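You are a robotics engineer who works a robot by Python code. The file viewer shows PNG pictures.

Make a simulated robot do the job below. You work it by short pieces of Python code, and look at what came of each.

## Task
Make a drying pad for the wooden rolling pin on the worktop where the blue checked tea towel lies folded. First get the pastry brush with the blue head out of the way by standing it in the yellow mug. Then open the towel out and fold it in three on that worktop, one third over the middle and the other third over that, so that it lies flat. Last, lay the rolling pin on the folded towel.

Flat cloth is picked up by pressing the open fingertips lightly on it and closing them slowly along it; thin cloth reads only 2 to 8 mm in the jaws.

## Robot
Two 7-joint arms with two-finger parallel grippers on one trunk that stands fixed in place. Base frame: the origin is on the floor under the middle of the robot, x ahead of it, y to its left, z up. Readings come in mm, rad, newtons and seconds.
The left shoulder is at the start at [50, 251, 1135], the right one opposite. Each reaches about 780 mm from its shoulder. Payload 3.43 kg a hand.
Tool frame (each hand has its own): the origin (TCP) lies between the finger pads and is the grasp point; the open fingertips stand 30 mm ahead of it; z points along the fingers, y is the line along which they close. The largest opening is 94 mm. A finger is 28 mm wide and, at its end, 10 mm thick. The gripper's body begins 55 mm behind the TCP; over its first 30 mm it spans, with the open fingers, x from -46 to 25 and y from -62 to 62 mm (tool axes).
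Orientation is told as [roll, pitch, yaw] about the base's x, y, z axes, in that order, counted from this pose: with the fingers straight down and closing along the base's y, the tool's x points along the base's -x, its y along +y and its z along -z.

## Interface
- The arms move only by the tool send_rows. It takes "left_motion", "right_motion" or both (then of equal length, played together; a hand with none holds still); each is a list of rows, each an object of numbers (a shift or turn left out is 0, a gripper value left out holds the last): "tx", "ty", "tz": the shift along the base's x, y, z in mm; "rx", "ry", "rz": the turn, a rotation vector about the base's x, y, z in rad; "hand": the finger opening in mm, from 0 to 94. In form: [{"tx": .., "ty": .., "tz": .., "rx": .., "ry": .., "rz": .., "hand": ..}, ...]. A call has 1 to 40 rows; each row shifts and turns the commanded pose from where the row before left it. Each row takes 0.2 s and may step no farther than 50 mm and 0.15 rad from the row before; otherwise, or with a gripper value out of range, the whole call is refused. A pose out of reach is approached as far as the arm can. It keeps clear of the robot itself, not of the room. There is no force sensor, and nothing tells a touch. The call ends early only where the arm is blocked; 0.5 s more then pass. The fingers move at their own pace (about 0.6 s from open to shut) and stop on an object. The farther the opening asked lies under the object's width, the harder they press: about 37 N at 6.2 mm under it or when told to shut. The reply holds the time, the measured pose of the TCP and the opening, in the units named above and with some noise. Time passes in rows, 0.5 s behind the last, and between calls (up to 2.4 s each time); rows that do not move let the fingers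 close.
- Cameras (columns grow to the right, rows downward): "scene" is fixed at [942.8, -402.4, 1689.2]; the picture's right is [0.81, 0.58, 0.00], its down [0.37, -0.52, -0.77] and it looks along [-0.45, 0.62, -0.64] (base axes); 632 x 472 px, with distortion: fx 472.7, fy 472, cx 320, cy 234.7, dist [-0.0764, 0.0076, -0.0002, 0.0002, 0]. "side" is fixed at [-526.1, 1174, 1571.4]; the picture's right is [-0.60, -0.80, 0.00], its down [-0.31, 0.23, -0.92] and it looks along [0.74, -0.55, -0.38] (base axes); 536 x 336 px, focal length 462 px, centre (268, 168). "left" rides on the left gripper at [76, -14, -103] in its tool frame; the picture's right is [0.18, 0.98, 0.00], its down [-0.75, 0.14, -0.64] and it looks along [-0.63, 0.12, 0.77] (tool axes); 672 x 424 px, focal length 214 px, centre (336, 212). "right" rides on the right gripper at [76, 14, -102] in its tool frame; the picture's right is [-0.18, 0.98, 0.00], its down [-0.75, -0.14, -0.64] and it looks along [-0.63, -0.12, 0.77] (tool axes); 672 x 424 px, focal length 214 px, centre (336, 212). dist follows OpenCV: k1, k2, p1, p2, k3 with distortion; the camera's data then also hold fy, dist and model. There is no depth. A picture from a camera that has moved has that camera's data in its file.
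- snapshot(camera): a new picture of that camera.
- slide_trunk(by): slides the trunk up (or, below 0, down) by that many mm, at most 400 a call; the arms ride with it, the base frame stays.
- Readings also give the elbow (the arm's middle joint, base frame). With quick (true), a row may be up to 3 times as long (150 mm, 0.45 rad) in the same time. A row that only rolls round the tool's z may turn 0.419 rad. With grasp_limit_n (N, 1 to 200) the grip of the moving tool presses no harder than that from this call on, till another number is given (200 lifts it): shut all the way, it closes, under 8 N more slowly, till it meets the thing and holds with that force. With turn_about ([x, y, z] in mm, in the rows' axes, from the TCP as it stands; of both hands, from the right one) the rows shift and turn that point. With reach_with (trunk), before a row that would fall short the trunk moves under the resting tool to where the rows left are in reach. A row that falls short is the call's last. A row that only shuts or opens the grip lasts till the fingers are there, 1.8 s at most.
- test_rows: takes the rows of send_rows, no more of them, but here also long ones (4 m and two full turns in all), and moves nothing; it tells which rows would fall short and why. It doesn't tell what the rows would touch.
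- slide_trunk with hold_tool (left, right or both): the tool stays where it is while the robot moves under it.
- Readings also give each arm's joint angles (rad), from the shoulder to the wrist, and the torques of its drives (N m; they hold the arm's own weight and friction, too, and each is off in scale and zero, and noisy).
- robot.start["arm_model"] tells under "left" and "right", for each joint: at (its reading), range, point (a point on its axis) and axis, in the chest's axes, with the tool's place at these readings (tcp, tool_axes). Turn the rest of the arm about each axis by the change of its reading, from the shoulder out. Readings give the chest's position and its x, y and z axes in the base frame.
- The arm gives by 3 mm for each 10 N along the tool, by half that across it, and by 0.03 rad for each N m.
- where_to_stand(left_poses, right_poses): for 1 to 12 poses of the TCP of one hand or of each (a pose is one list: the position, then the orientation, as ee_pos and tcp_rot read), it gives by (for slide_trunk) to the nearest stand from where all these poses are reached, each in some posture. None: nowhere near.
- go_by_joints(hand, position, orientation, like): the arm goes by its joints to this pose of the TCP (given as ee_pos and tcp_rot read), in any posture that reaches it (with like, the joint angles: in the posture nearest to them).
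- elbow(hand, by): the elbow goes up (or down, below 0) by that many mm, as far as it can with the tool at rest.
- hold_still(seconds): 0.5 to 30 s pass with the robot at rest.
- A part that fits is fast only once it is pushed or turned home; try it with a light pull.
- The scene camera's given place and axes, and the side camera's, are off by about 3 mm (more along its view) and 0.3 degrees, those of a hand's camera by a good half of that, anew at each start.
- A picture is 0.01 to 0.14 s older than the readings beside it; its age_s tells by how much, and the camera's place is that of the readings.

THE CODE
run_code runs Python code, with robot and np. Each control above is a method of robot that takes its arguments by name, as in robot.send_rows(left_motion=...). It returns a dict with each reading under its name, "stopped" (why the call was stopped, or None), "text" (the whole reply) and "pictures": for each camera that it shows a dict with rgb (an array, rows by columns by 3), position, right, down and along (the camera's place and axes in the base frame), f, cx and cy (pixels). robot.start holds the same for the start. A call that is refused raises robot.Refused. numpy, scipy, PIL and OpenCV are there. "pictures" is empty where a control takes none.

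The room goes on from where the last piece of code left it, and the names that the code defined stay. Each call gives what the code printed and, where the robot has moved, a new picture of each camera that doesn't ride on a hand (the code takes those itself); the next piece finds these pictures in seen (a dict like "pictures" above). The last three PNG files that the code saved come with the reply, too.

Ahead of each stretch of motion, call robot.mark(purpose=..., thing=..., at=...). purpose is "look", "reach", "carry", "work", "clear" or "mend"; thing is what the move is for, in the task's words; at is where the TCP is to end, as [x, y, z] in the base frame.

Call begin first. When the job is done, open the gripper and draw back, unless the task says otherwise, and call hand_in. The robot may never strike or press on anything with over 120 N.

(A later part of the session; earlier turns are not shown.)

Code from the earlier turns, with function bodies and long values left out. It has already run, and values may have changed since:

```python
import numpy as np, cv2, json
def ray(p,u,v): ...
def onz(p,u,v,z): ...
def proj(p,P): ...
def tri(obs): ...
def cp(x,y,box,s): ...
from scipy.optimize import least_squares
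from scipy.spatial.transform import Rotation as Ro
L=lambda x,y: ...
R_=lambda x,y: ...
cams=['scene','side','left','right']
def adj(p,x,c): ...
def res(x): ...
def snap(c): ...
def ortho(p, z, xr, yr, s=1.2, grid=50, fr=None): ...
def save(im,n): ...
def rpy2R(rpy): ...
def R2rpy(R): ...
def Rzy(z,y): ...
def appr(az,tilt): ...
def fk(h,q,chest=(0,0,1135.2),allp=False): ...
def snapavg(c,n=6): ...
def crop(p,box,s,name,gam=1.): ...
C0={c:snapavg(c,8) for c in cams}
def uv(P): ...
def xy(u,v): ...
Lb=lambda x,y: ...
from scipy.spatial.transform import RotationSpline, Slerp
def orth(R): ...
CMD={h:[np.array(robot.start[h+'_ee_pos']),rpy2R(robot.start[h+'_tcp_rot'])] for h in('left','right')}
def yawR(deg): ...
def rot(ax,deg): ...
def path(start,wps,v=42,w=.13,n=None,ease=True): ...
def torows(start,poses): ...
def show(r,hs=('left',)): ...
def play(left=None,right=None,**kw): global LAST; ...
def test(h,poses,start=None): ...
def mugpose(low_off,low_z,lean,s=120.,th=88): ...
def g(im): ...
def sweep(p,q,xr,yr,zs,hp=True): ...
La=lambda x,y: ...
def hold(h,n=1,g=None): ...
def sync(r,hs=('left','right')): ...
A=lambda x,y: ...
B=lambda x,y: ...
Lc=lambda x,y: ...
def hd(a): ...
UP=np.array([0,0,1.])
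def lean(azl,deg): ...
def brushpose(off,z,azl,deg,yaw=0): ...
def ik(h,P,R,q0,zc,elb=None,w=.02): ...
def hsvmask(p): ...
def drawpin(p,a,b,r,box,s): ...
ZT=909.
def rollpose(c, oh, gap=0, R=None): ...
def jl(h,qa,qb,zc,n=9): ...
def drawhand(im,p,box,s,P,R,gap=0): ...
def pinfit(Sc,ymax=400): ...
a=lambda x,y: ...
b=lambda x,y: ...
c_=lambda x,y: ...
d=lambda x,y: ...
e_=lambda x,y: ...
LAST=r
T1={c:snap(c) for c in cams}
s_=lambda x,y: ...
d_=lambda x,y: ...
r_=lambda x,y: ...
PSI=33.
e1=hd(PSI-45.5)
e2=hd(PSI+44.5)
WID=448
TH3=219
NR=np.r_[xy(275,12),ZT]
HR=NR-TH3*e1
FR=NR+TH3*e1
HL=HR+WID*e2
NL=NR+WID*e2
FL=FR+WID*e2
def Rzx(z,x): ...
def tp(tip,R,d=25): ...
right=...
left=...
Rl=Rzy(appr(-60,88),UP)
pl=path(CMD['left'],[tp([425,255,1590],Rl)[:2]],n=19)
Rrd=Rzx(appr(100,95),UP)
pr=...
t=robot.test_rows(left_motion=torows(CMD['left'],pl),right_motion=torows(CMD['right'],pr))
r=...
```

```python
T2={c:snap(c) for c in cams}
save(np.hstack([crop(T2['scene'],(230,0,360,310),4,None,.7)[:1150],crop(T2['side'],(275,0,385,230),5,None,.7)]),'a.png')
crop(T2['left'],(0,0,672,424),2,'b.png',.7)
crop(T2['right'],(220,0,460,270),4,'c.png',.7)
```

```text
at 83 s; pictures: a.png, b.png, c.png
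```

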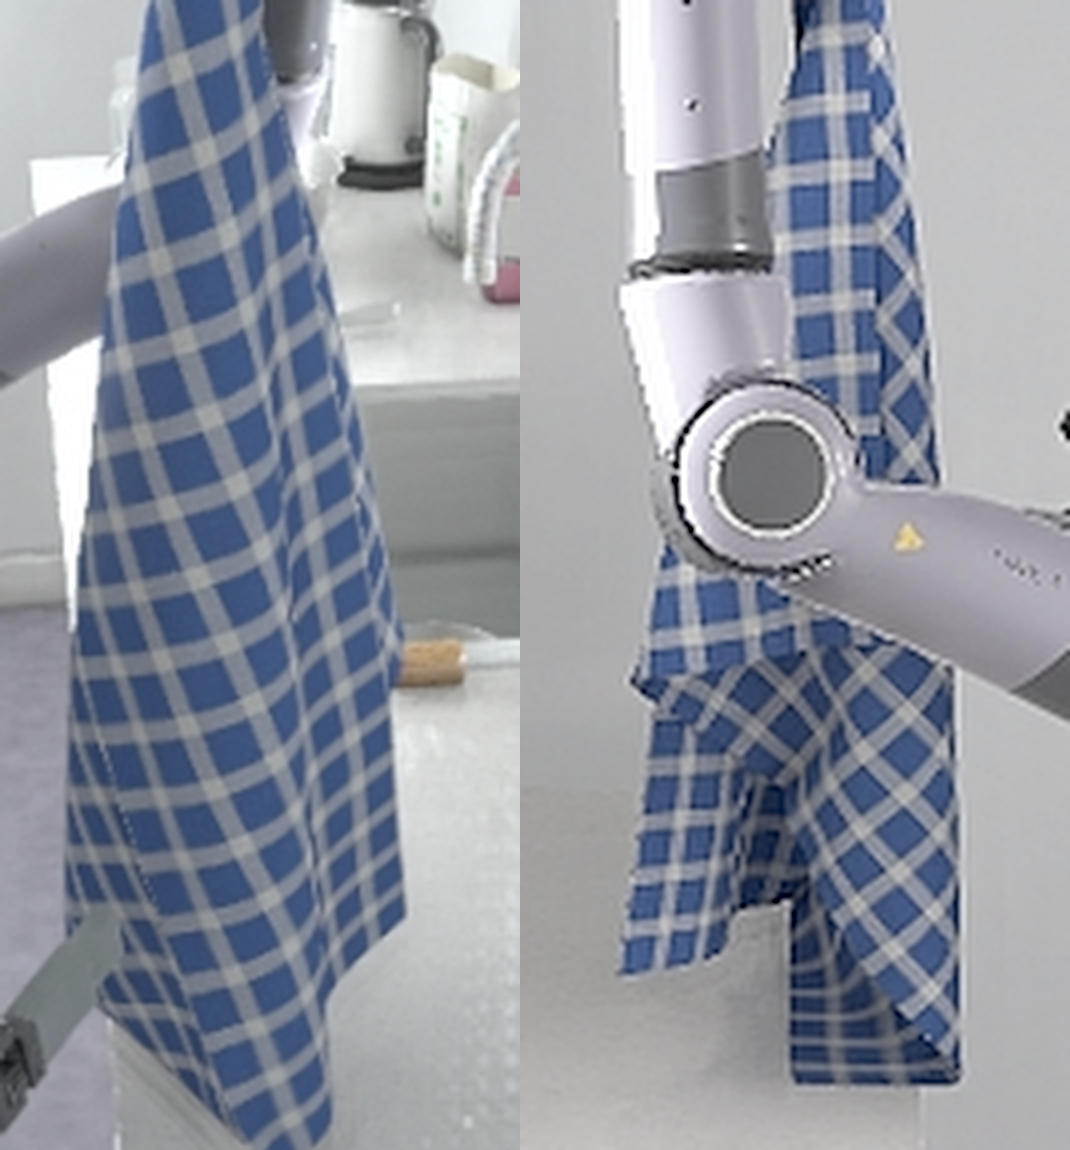

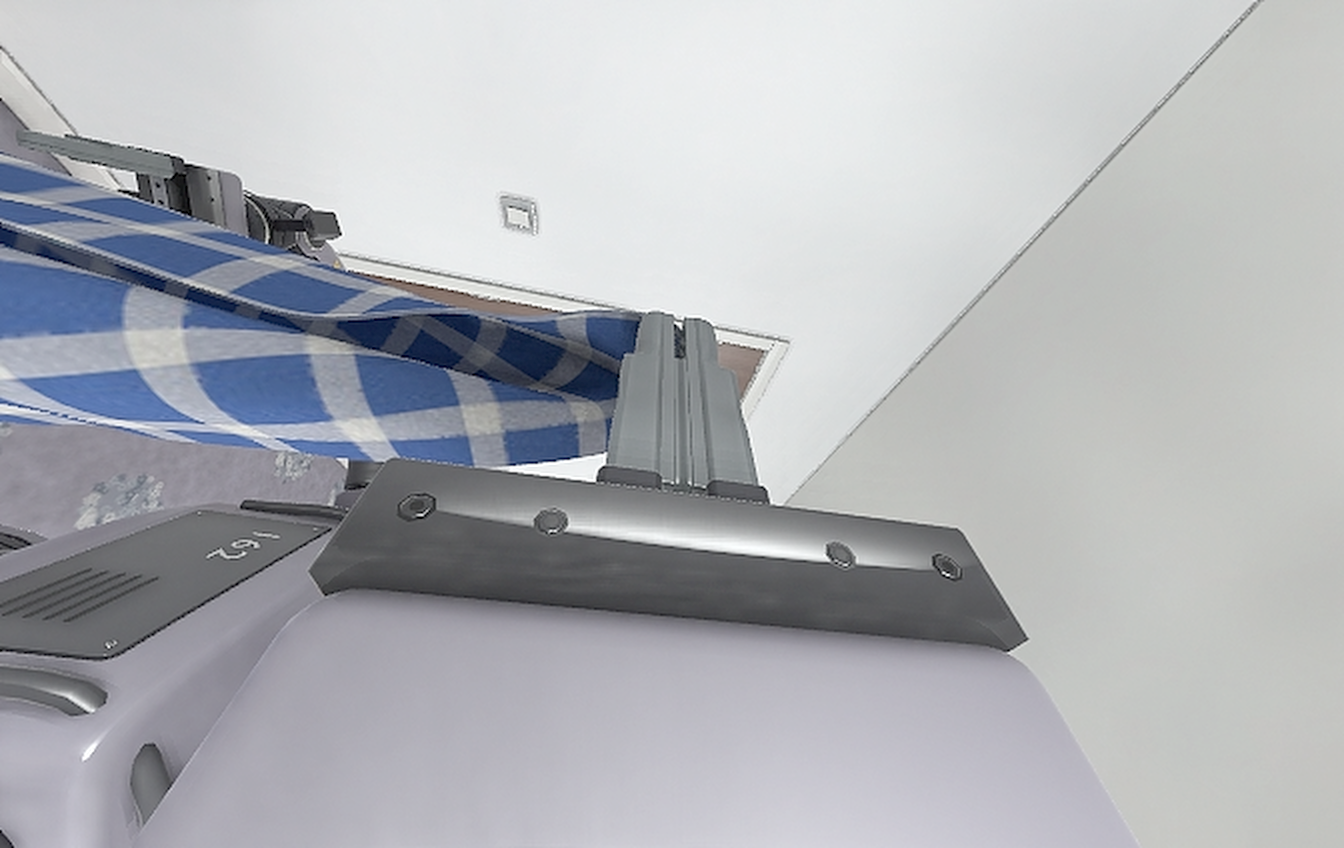

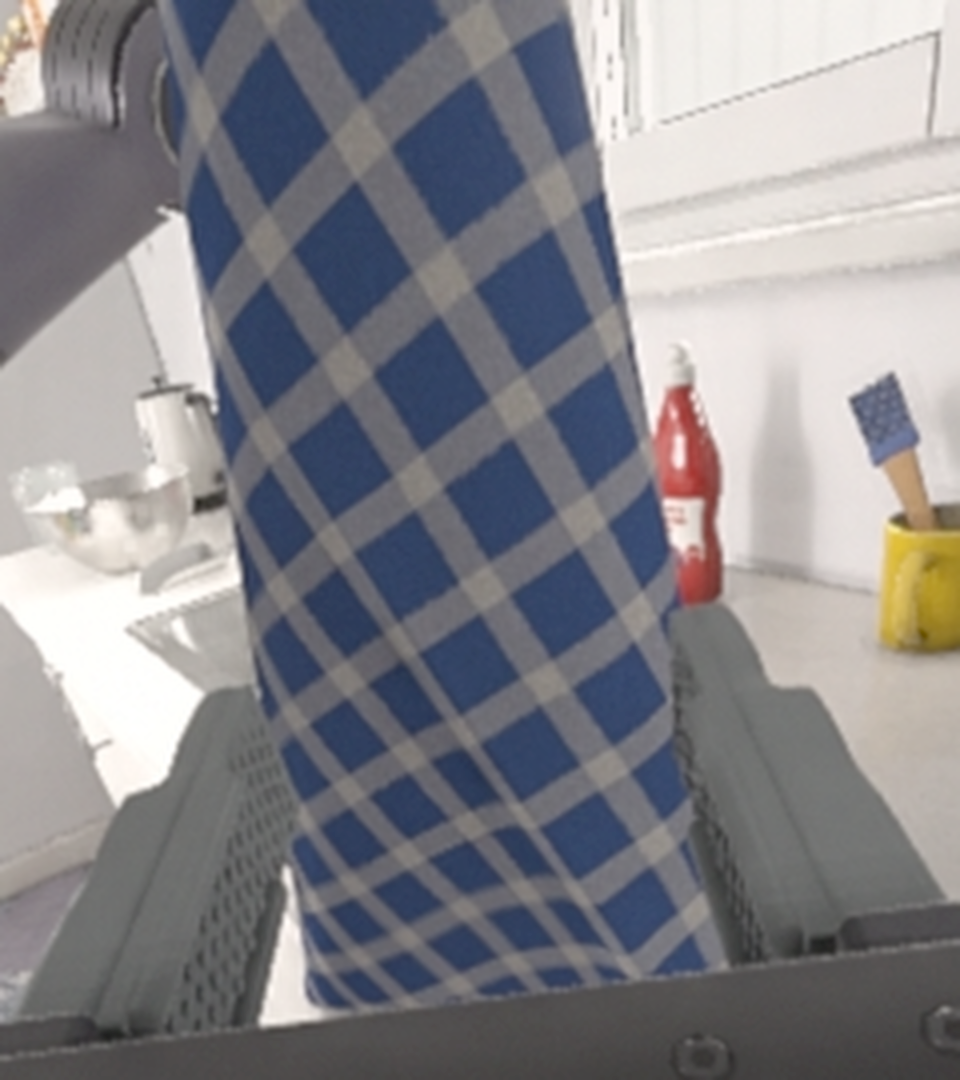

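```python
G=np.array(LAST['left_ee_pos'])+rpy2R(LAST['left_tcp_rot'])[:,2]*15
def onsph(p,u,v,c,r):
    o,d=ray(p,u,v);b=d@(o-c);D=b*b-((o-c)@(o-c)-r*r)
    return [(o+d*(-b+s*np.sqrt(max(D,0)))).round() for s in(-1,1)],round(float(D))
s_=lambda x,y:(T2['scene'],*cp(x,y,(230,0),4));d_=lambda x,y:(T2['side'],*cp(x-520,y,(275,0),5))
print(G)
print('pleat',tri([s_(406,635),d_(632,682)]))
print('L1 corner',tri([s_(406,915),d_(617,975)]))
print('low corner',onz(*d_(792,1083),910),onz(*d_(962,1083),912))
for rr in(435,445,455):print(rr,onsph(*d_(880,645),G,rr))
crop(T2['side'],(290,100,370,165),14,'a.png',.6)
```

```text
[ 419.54219567  262.38748533 1589.56317084]
pleat (array([ 436.5,  355.2, 1149.2]), [2.4, 2.4])
L1 corner (array([445.9, 351.6, 957.5]), [0.8, 0.8])
low corner [343.63681584 298.68525328 910.        ] [280.35770808 220.45858073 912.        ]
435 ([array([ 202.,  399., 1239.]), array([ 375.,  215., 1159.])], 17482)
445 ([array([ 183.,  420., 1247.]), array([ 394.,  194., 1151.])], 26282)
455 ([array([ 166.,  438., 1255.]), array([ 411.,  176., 1143.])], 35282)
at 83 s; pictures: a.png
```

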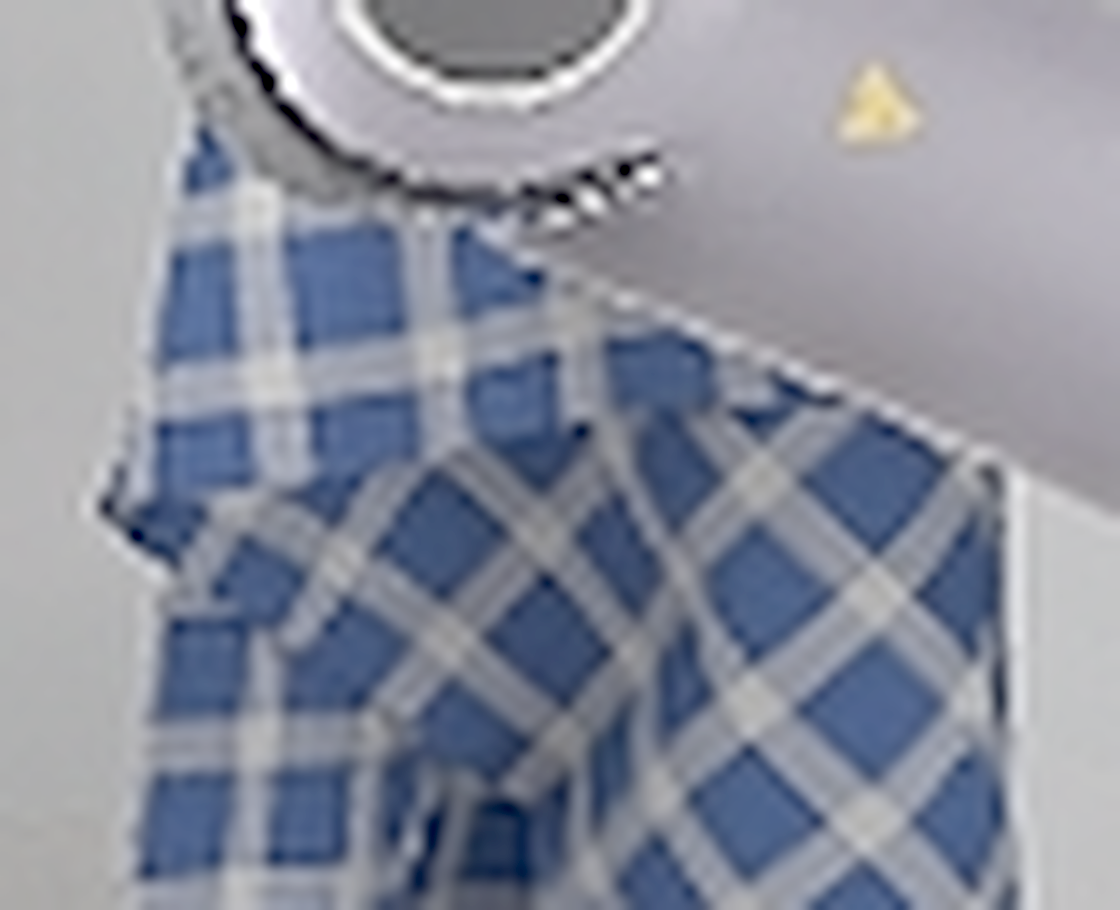

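```python
robot.mark(purpose='reach',thing='blue checked tea towel, the second corner of the held edge',at=[360,222,1175])
Rrd=Rzx(appr(55,92),UP)
pr=path(CMD['right'],[(*tp([300,128,1172],Rrd)[:2],60)],v=35,w=.12)
t=test('right',pr+[tp([375,240,1172],Rrd)])
if 'every row' in t['text']:
    r=play(right=pr)
    T3={c:snap(c) for c in('right','side','scene')}
    crop(T3['right'],(180,0,520,270),4,'c.png',.7)
    save(np.hstack([crop(T3['scene'],(200,80,360,310),4,None,.7),crop(T3['side'],(275,0,435,230),4,None,.7)]),'a.png')
```

```text
9 right hand would fall short: row 8 (row 8: the arm would meet the robot's body; short by 4.0 mm and 0.017 rad; another posture of the arm reaches the last pose; with reach_with the robot looks for a place from which the rows are in reach)
at 83 s; pictures: scene, side
```

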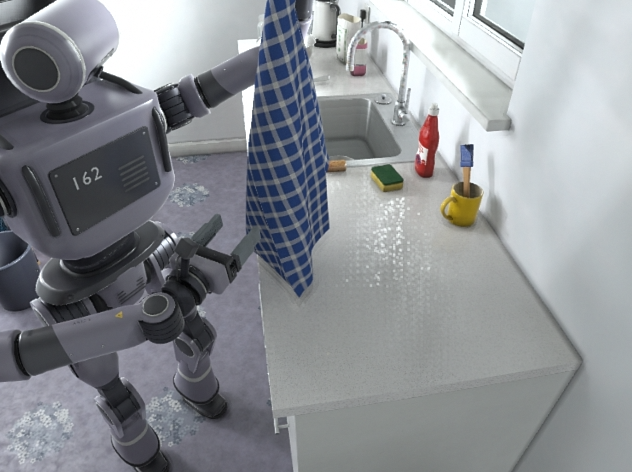

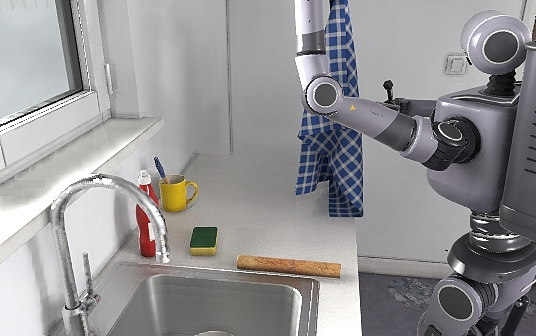

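```python
Rrd=Rzx(appr(63,92),UP)
pr=path(CMD['right'],[(*tp([315,130,1172],Rrd)[:2],60)],v=35,w=.12)
t=test('right',pr+[tp([372,240,1172],Rrd)])
if 'every row' in t['text']:
    r=play(right=pr)
    T3={c:snap(c) for c in('right','side','scene')}
    crop(T3['right'],(180,0,520,270),4,'c.png',.7)
    save(np.hstack([crop(T3['scene'],(200,80,360,310),4,None,.7),crop(T3['side'],(275,0,435,230),4,None,.7)]),'a.png')
```

```text
8 every row is in reach
t 84.7 stopped None
right [301.6, 105.5, 1170.7] err [-2.1 -2.2 -0.4] [-0.002 -0.001 -0.005] gap 60.0 q [1.321, 0.325, -1.566, 2.381, -0.175, -0.948, -1.695] elbow [331.3, -328.6, 1137.3] tau [9.12, -0.6, 6.08, 1.19, -0.81, 0.03, -0.05]
chest [-0.6, -0.3, 1207.1]
at 85 s; pictures: scene, side, c.png, a.png
```

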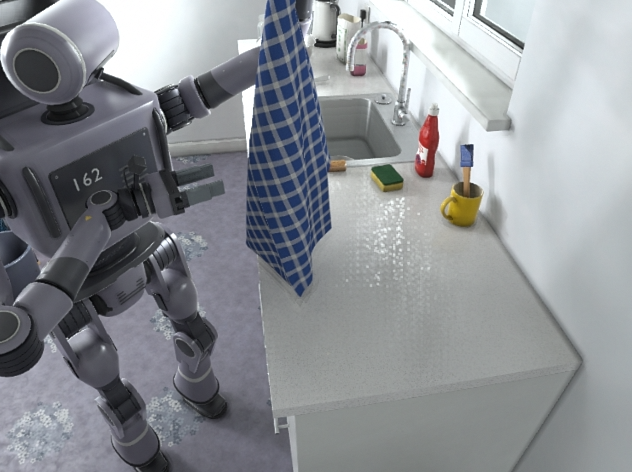

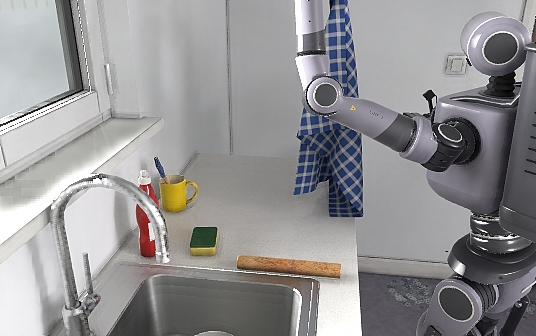

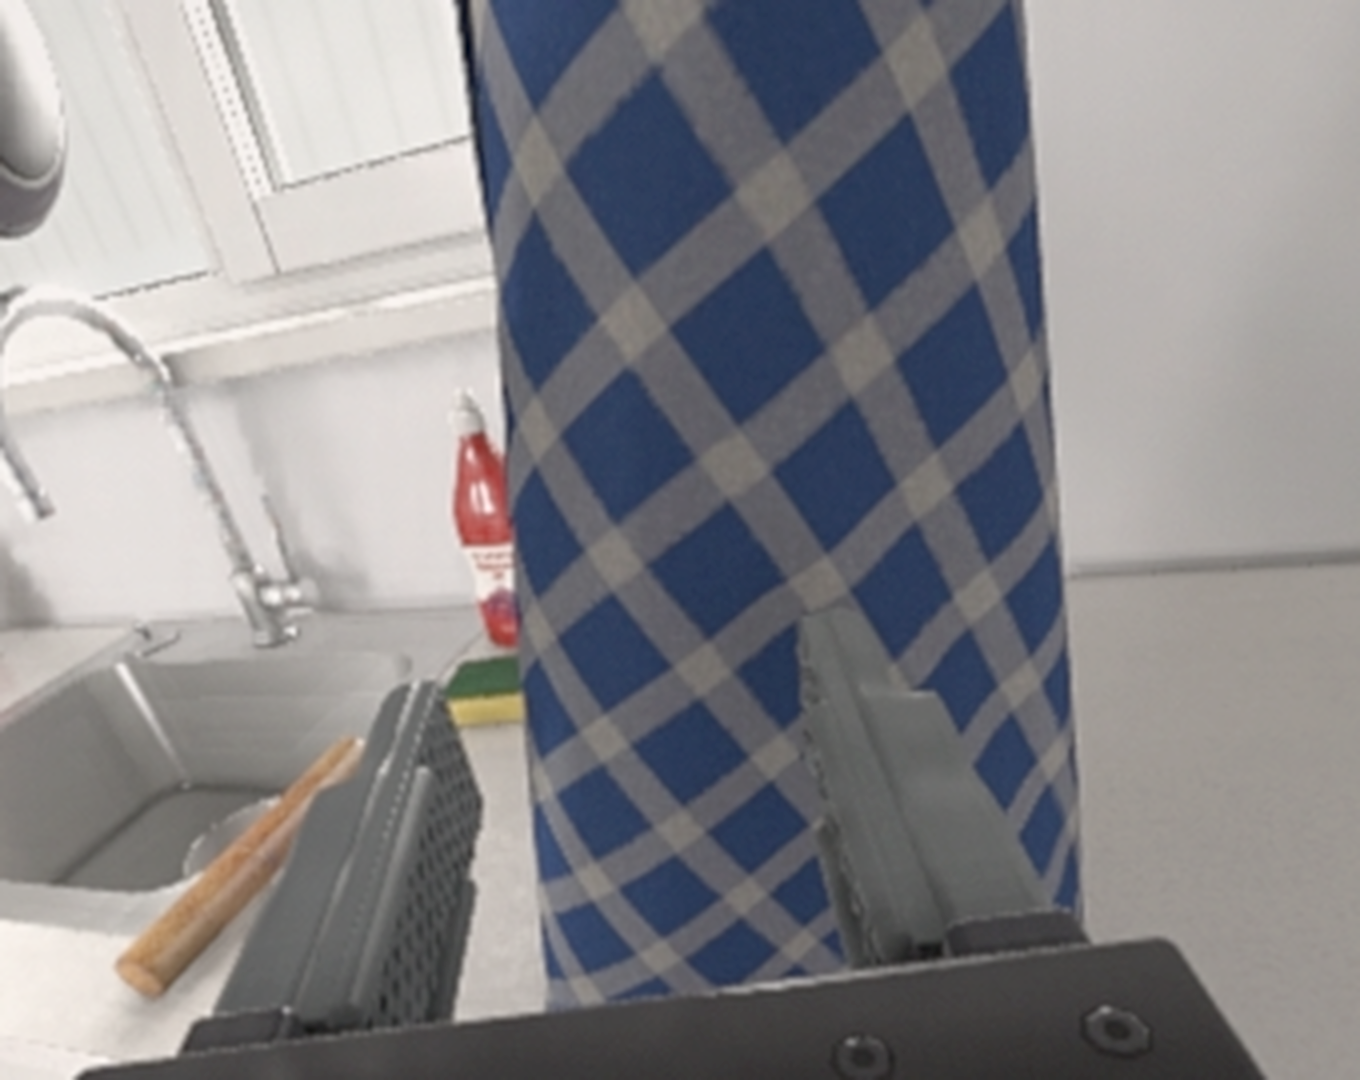

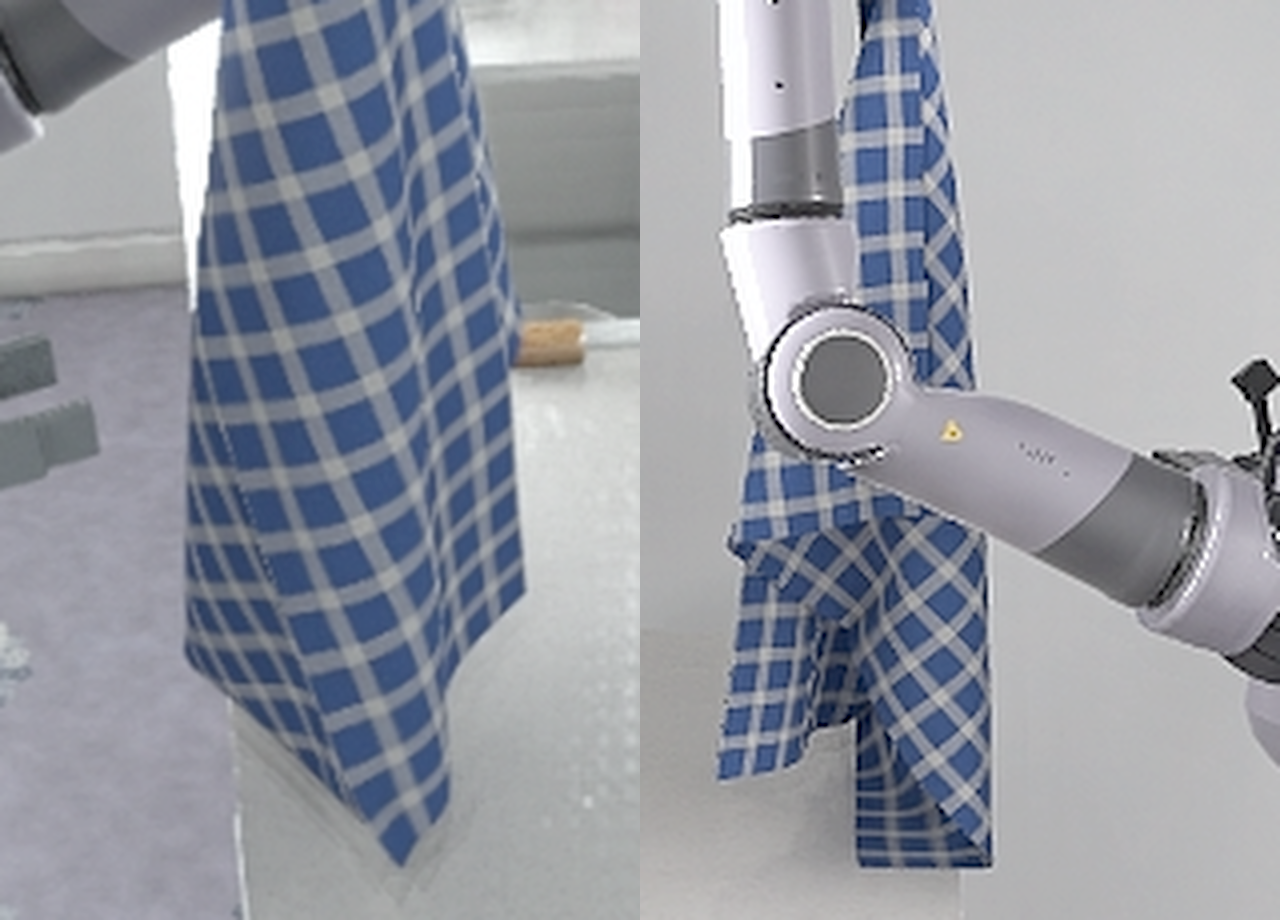

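```python
T3={c:snap(c) for c in('right','side')}
crop(T3['side'],(325,60,370,145),12,'a.png',.6)
im=T3['right']['rgb'].astype(int);blue=(im[...,2]-im[...,0]>8)|(im.sum(2)<330)
o,d=ray(T3['side'],346.5,129)
for t_ in np.arange(1280,1400,12):
    X=o+d*t_;w=proj(T3['right'],X)[0];row=int(round(w[1]));xs=np.nonzero(blue[row,296:340])[0]
    print(X.round(),w.round(1),'edge',296+xs[0] if len(xs) else None,round(float(np.linalg.norm(X-G))))
crop(T3['right'],(280,0,360,200),6,'b.png',.55)
```

```text
[ 312.  282. 1187.] [276.  124.7] edge 296 417
[ 320.  274. 1183.] [284.9 127.1] edge 296 418
[ 328.  265. 1180.] [294.  129.4] edge 296 420
[ 336.  257. 1176.] [303.2 131.9] edge 296 422
[ 343.  249. 1173.] [312.6 134.3] edge 296 424
[ 351.  240. 1169.] [322.1 136.8] edge 309 427
[ 359.  232. 1165.] [331.8 139.4] edge 309 429
[ 367.  224. 1162.] [341.7 142. ] edge 309 433
[ 375.  215. 1158.] [351.7 144.6] edge 310 436
[ 383.  207. 1155.] [362.  147.3] edge 310 440
at 85 s; pictures: a.png, b.png
```

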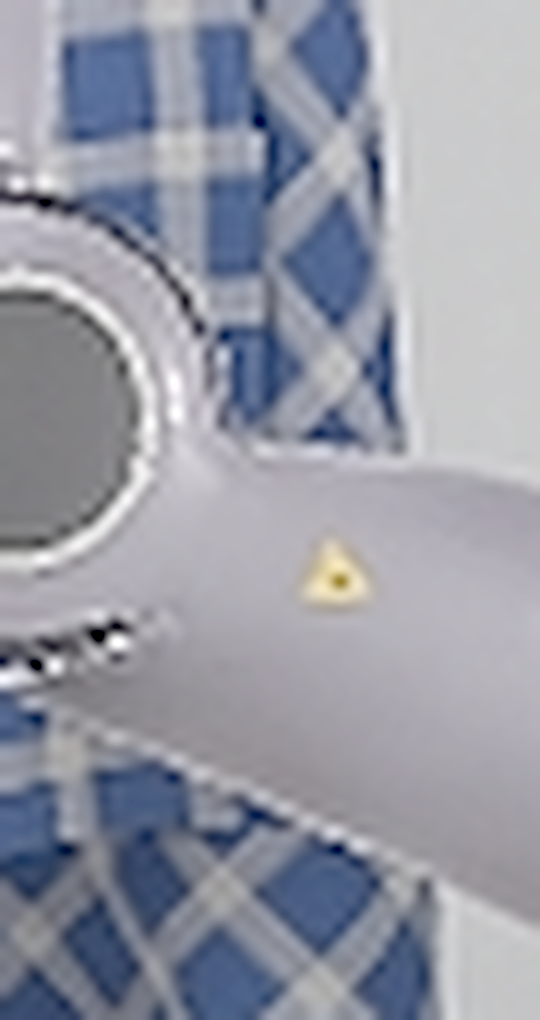

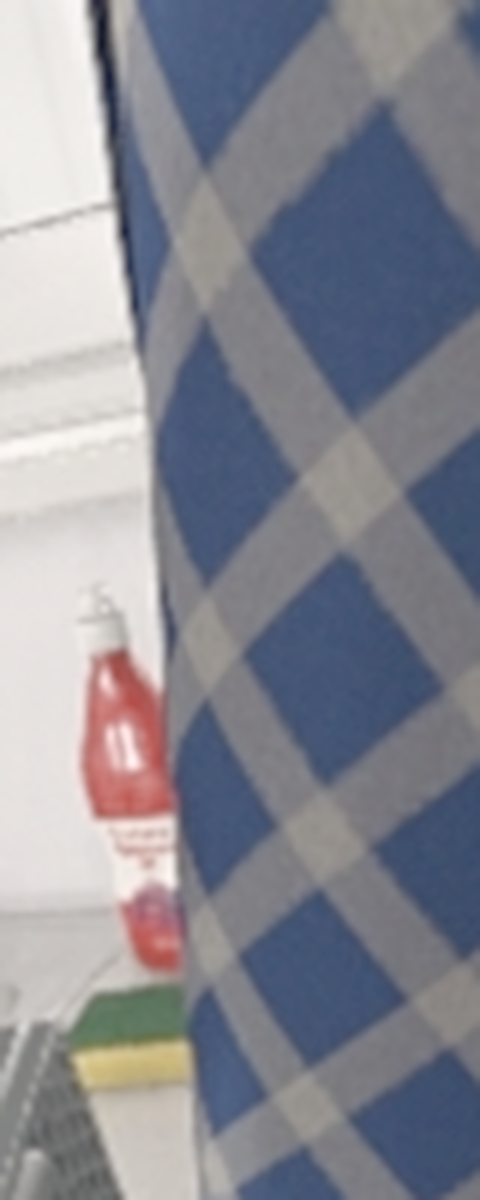

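```python
Cn=np.array([341,252,1174.]);AZ=64;f_=hd(AZ);rg=hd(AZ-90)
Rg2=Rzx(appr(AZ,122),UP)
def T30(tip,R,g=None): return (np.array(tip,float)-R[:,2]*30,R,g)
wa=[T30(Cn-62*f_-30*rg+UP*8,Rzx(appr(AZ,112),UP),60),T30(Cn-16*f_-42*rg+UP*16,Rg2,60)]
pr=path(CMD['right'],wa,v=30,w=.12)
pr+=path(pr[-1][:2],[T30(Cn-14*f_+14*rg+UP*16,Rg2,60)],v=16)
t=test('right',pr+[T30(Cn+45*f_+14*rg+UP*30,Rg2)])
if 'every row' in t['text']:
    r=play(right=pr)
    T4={c:snap(c) for c in('right','side','scene')}
    crop(T4['right'],(180,0,520,270),4,'c.png',.7)
    save(np.hstack([crop(T4['scene'],(200,80,360,310),4,None,.7),crop(T4['side'],(275,0,435,230),4,None,.7)]),'a.png')
```

```text
12 every row is in reach
t 88.0 stopped None
right [335.7, 209.5, 1175.3] err [-0.6 -0.9  1.2] [-0.001 -0.005 -0.001] gap 60.0 q [0.983, -0.035, -1.545, 1.754, -1.288, -0.71, -1.087] elbow [298.8, -220.7, 1047.3] tau [9.22, -4.01, 6.18, 3.23, -0.49, -0.58, 0.01]
chest [-0.2, -0.9, 1208.2]
at 89 s; pictures: scene, side, c.png, a.png
```

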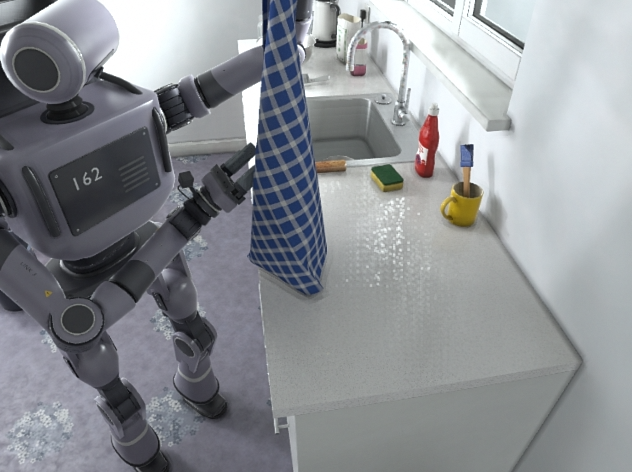

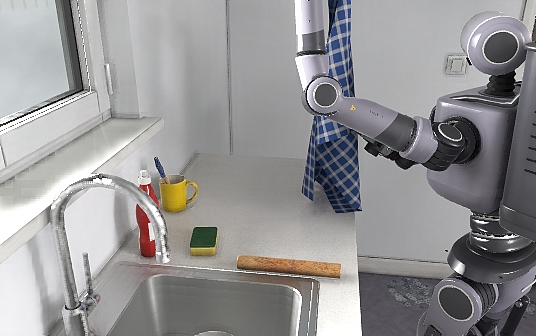

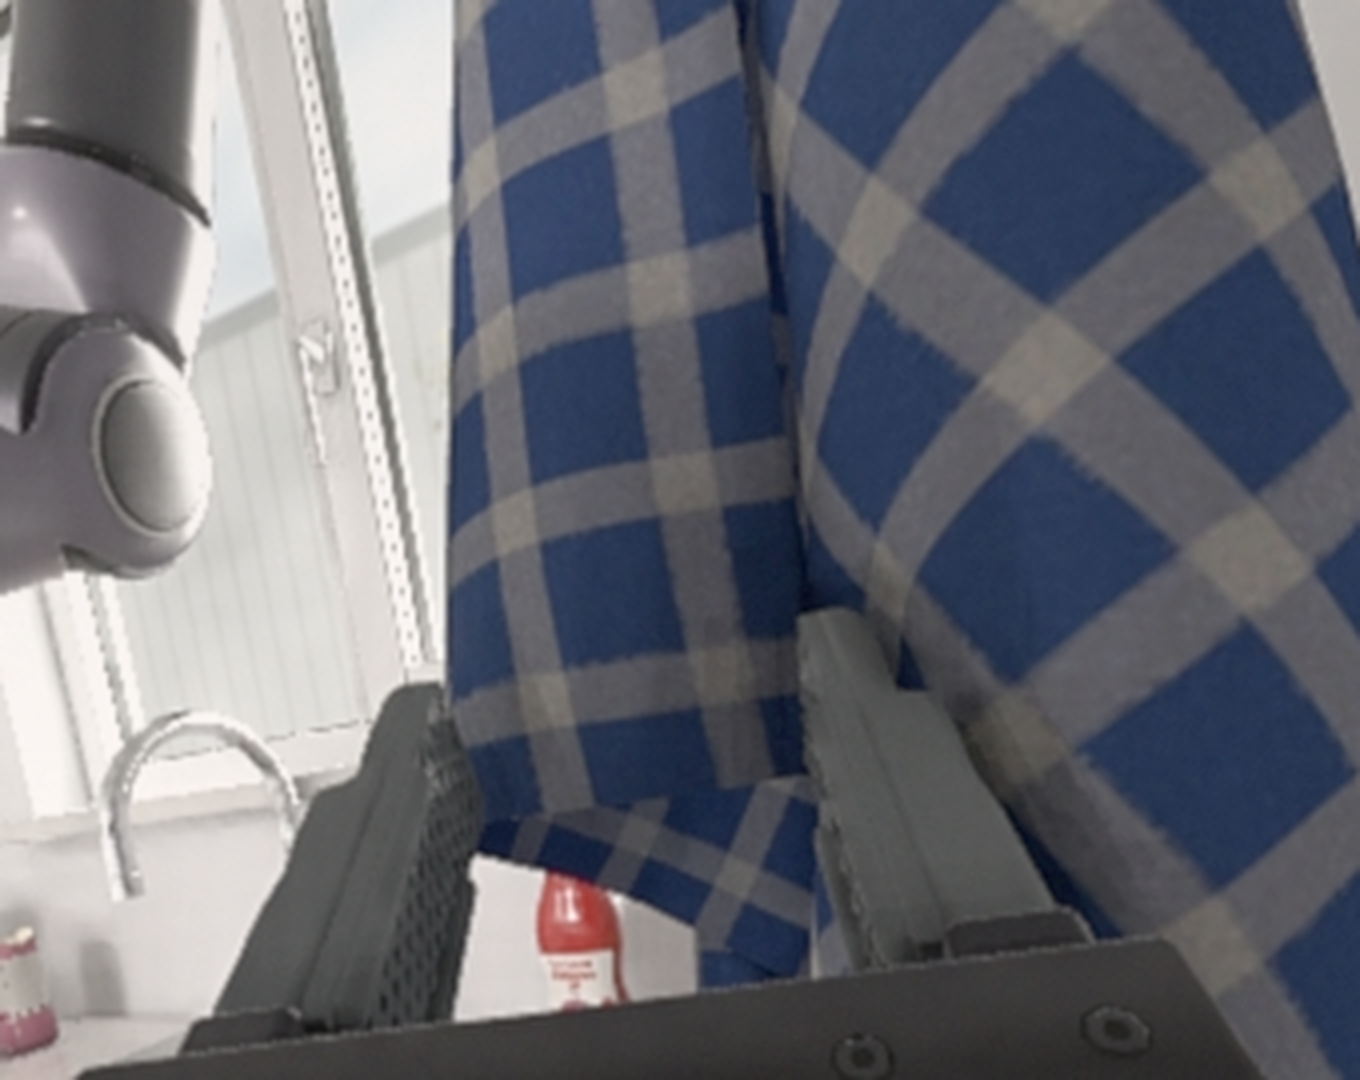

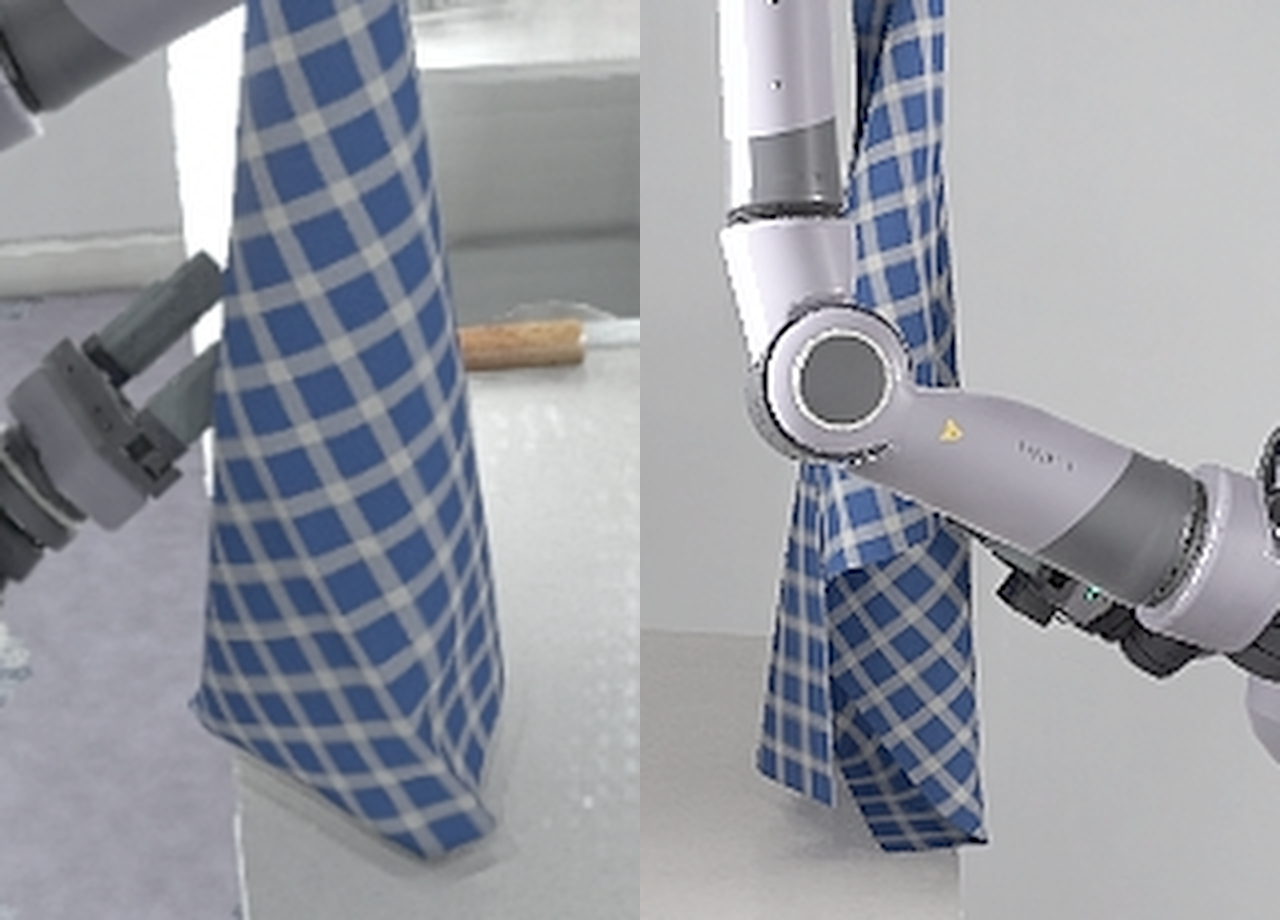

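```python
T4={c:snap(c) for c in('right','side','scene')}
T4['right']=snap('right')
crop(T4['right'],(270,0,450,250),5,'c.png',.55)
save(np.hstack([crop(T4['scene'],(220,100,340,220),7,None,.7),crop(T4['side'],(300,60,420,180),7,None,.7)]),'a.png')
```

```text
at 93 s; pictures: c.png, a.png
```

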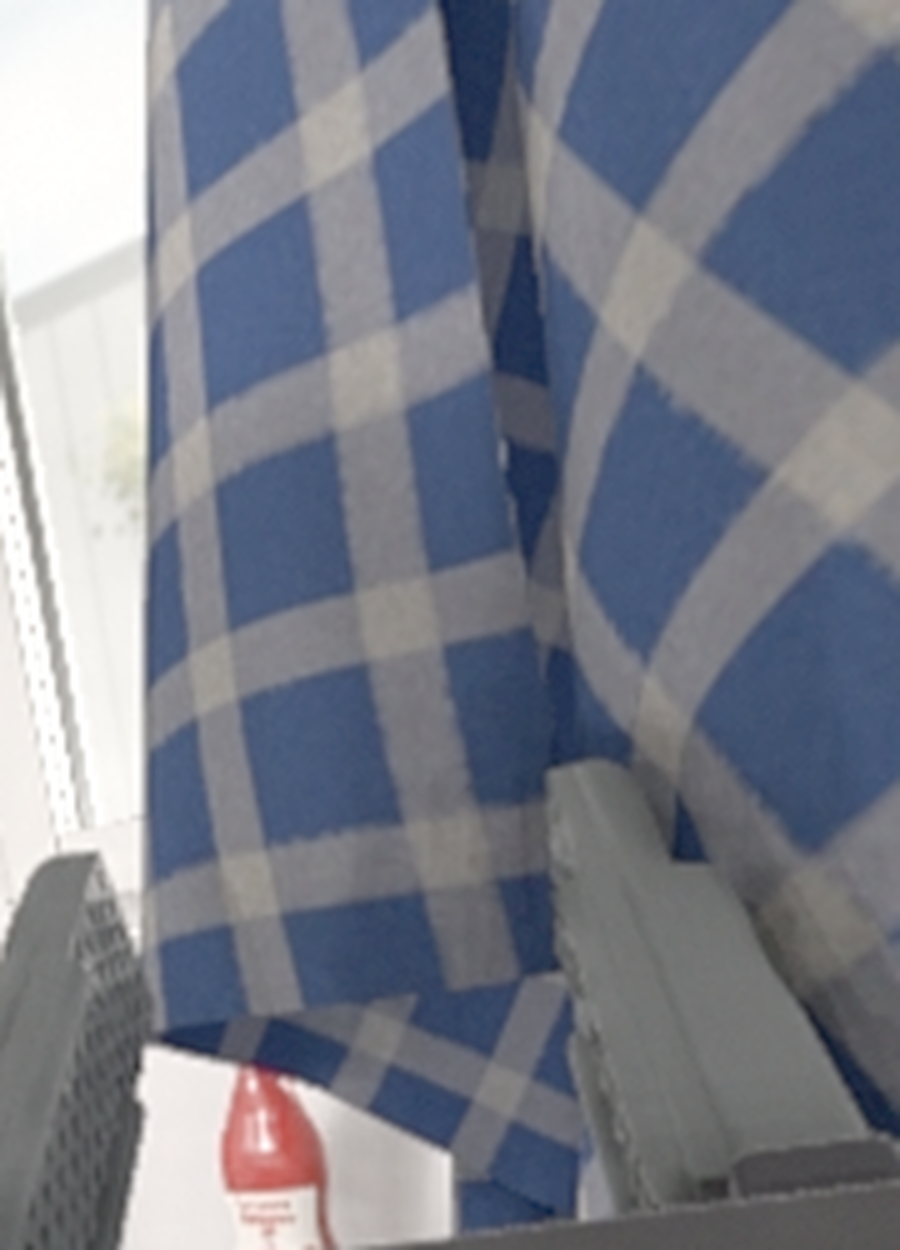

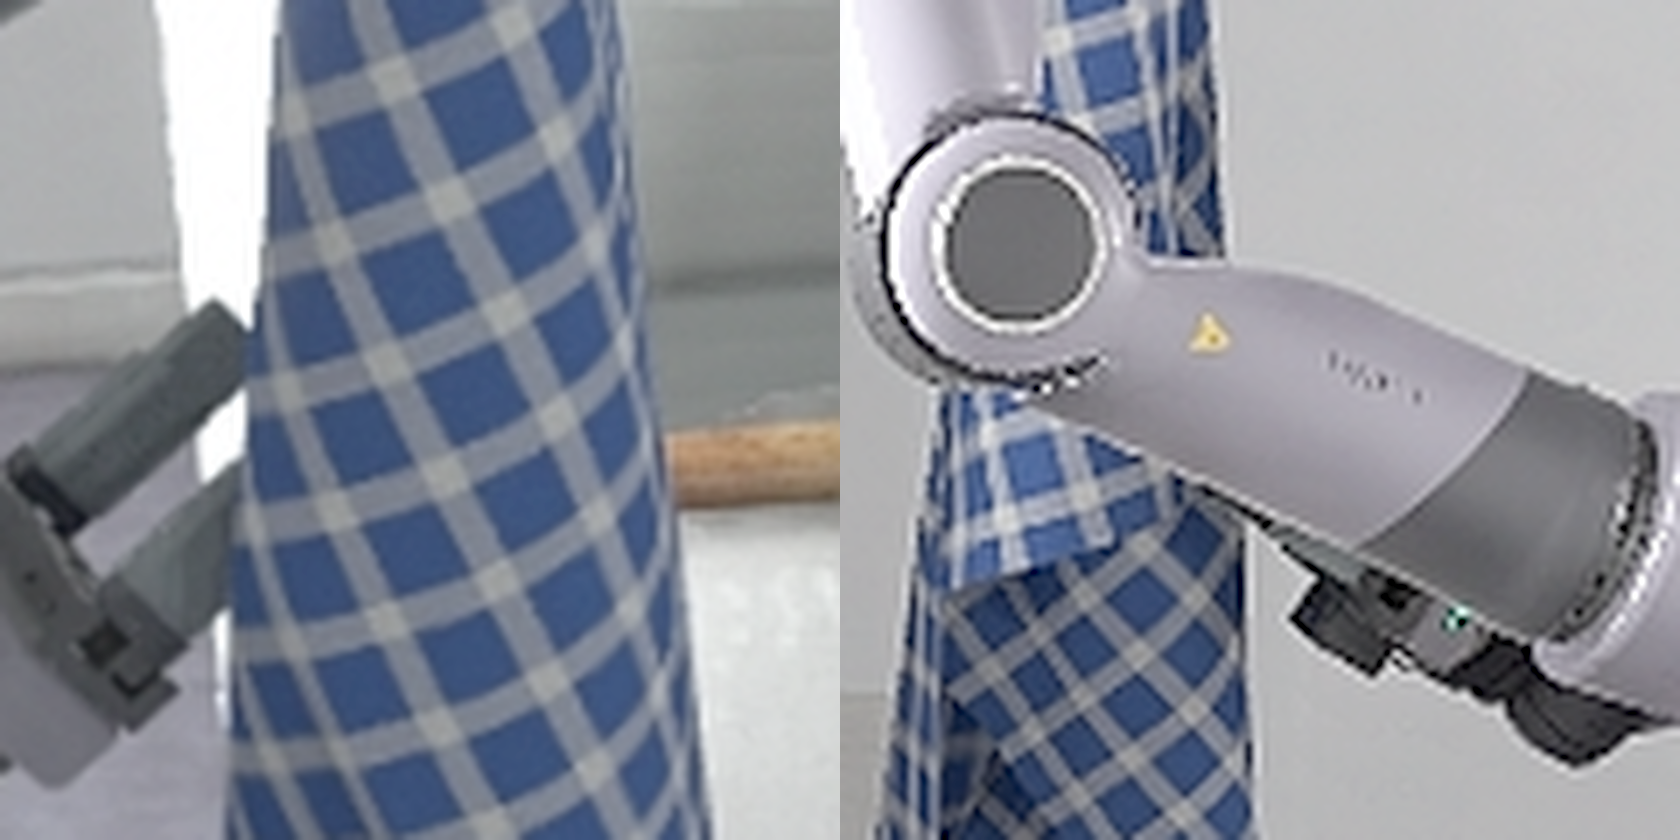

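```python
fr=(np.array([264.3,313.8]),np.radians(55.8))
im=ortho(C0['left'],914,(-20,345),(-245,20),3,50,fr);save(im,'a.png')
rr_=lambda x,y:(T4['right'],*cp(x,y,(270,0),5))
Pm=np.array(LAST['right_ee_pos']);Rm_=rpy2R(LAST['right_tcp_rot'])
def linefit(px,pitch):
    rays=[ray(*rr_(*q)) for q in px]
    def f(x):
        d=x[3:]/np.linalg.norm(x[3:]);r=[]
        for i,(o,dd) in enumerate(rays): X=x[:3]+d*pitch*i-o;r+=list(X-dd*(X@dd))
        return r+[np.linalg.norm(x[3:])-1]
    s=least_squares(f,np.r_[rays[0][0]+rays[0][1]*180,0,0,1]);return s.x[:3],s.x[3:],s.cost
for pitch in(35,):
  for px in([(447,852),(400,622),(365,385),(333,140)],[(248,893),(215,680),(195,470),(175,255)],[(522,588),(485,328),(445,55)]):
    X,d,c=linefit(px,pitch);print(X.round(),d.round(2),round(c,2),'tool',(Rm_.T@(X-Pm)).round(),(Rm_.T@d).round(2),round(np.linalg.norm(X-G)))
```

```text
[ 365.  236. 1195.] [0.02 0.08 1.  ] 0.86 tool [-3. 15. 41.] [ 0.8  -0.02  0.59] 400
[ 340.  258. 1194.] [0.08 0.11 0.99] 0.72 tool [ -9. -17.  49.] [0.77 0.03 0.64] 404
[ 378.  225. 1229.] [-0.01  0.03  1.  ] 0.0 tool [28. 31. 56.] [ 0.84 -0.01  0.55] 365
at 93 s; pictures: a.png
```

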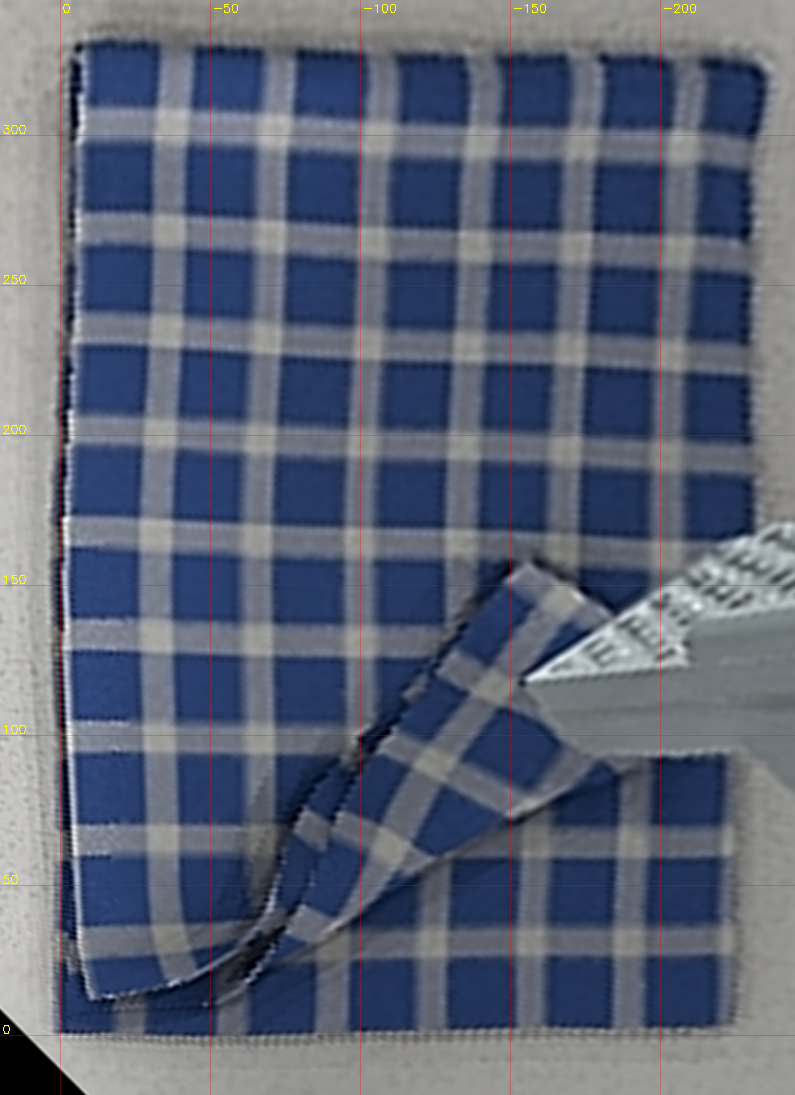

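```python
P,R=CMD['right'];RF=np.array([0,30,30.]);F0=P+R@RF
def byfinger(F,az,tilt,g): R=Rzx(appr(az,tilt),UP);return (F-R@np.array([0,g/2,30.]),R,g)
wa=[byfinger(F0+rg*6+f_*1,68,122,60),byfinger(F0+rg*7+f_*14-UP*2,76,123,60),byfinger(F0+rg*3+f_*24-UP*3,88,125,60)]
pr=[wa[0]]+path(wa[0][:2],wa[1:],v=14,w=.1)
t=test('right',pr+[byfinger(F0+f_*40,105,125,60)])
if 'every row' in t['text']:
    r=play(right=pr)
    T5={c:snap(c) for c in('side','scene','right')}
    crop(T5['right'],(230,0,490,250),4,'c.png',.55)
    save(np.hstack([crop(T5['scene'],(220,100,340,220),7,None,.7),crop(T5['side'],(300,60,420,180),7,None,.7)]),'a.png')
```

```text
7 every row is in reach
t 96.1 stopped None
right [357.3, 215.8, 1171.2] err [ 0.5 -1.1  1.4] [-0.002  0.001  0.002] gap 60.0 q [1.239, -0.024, -1.702, 1.491, -1.866, -0.75, -0.033] elbow [330.6, -222.1, 1111.5] tau [11.28, -2.33, 7.18, 1.85, 0.12, -0.87, -0.06]
chest [-0.2, -0.9, 1208.2]
at 97 s; pictures: scene, side, c.png, a.png
```

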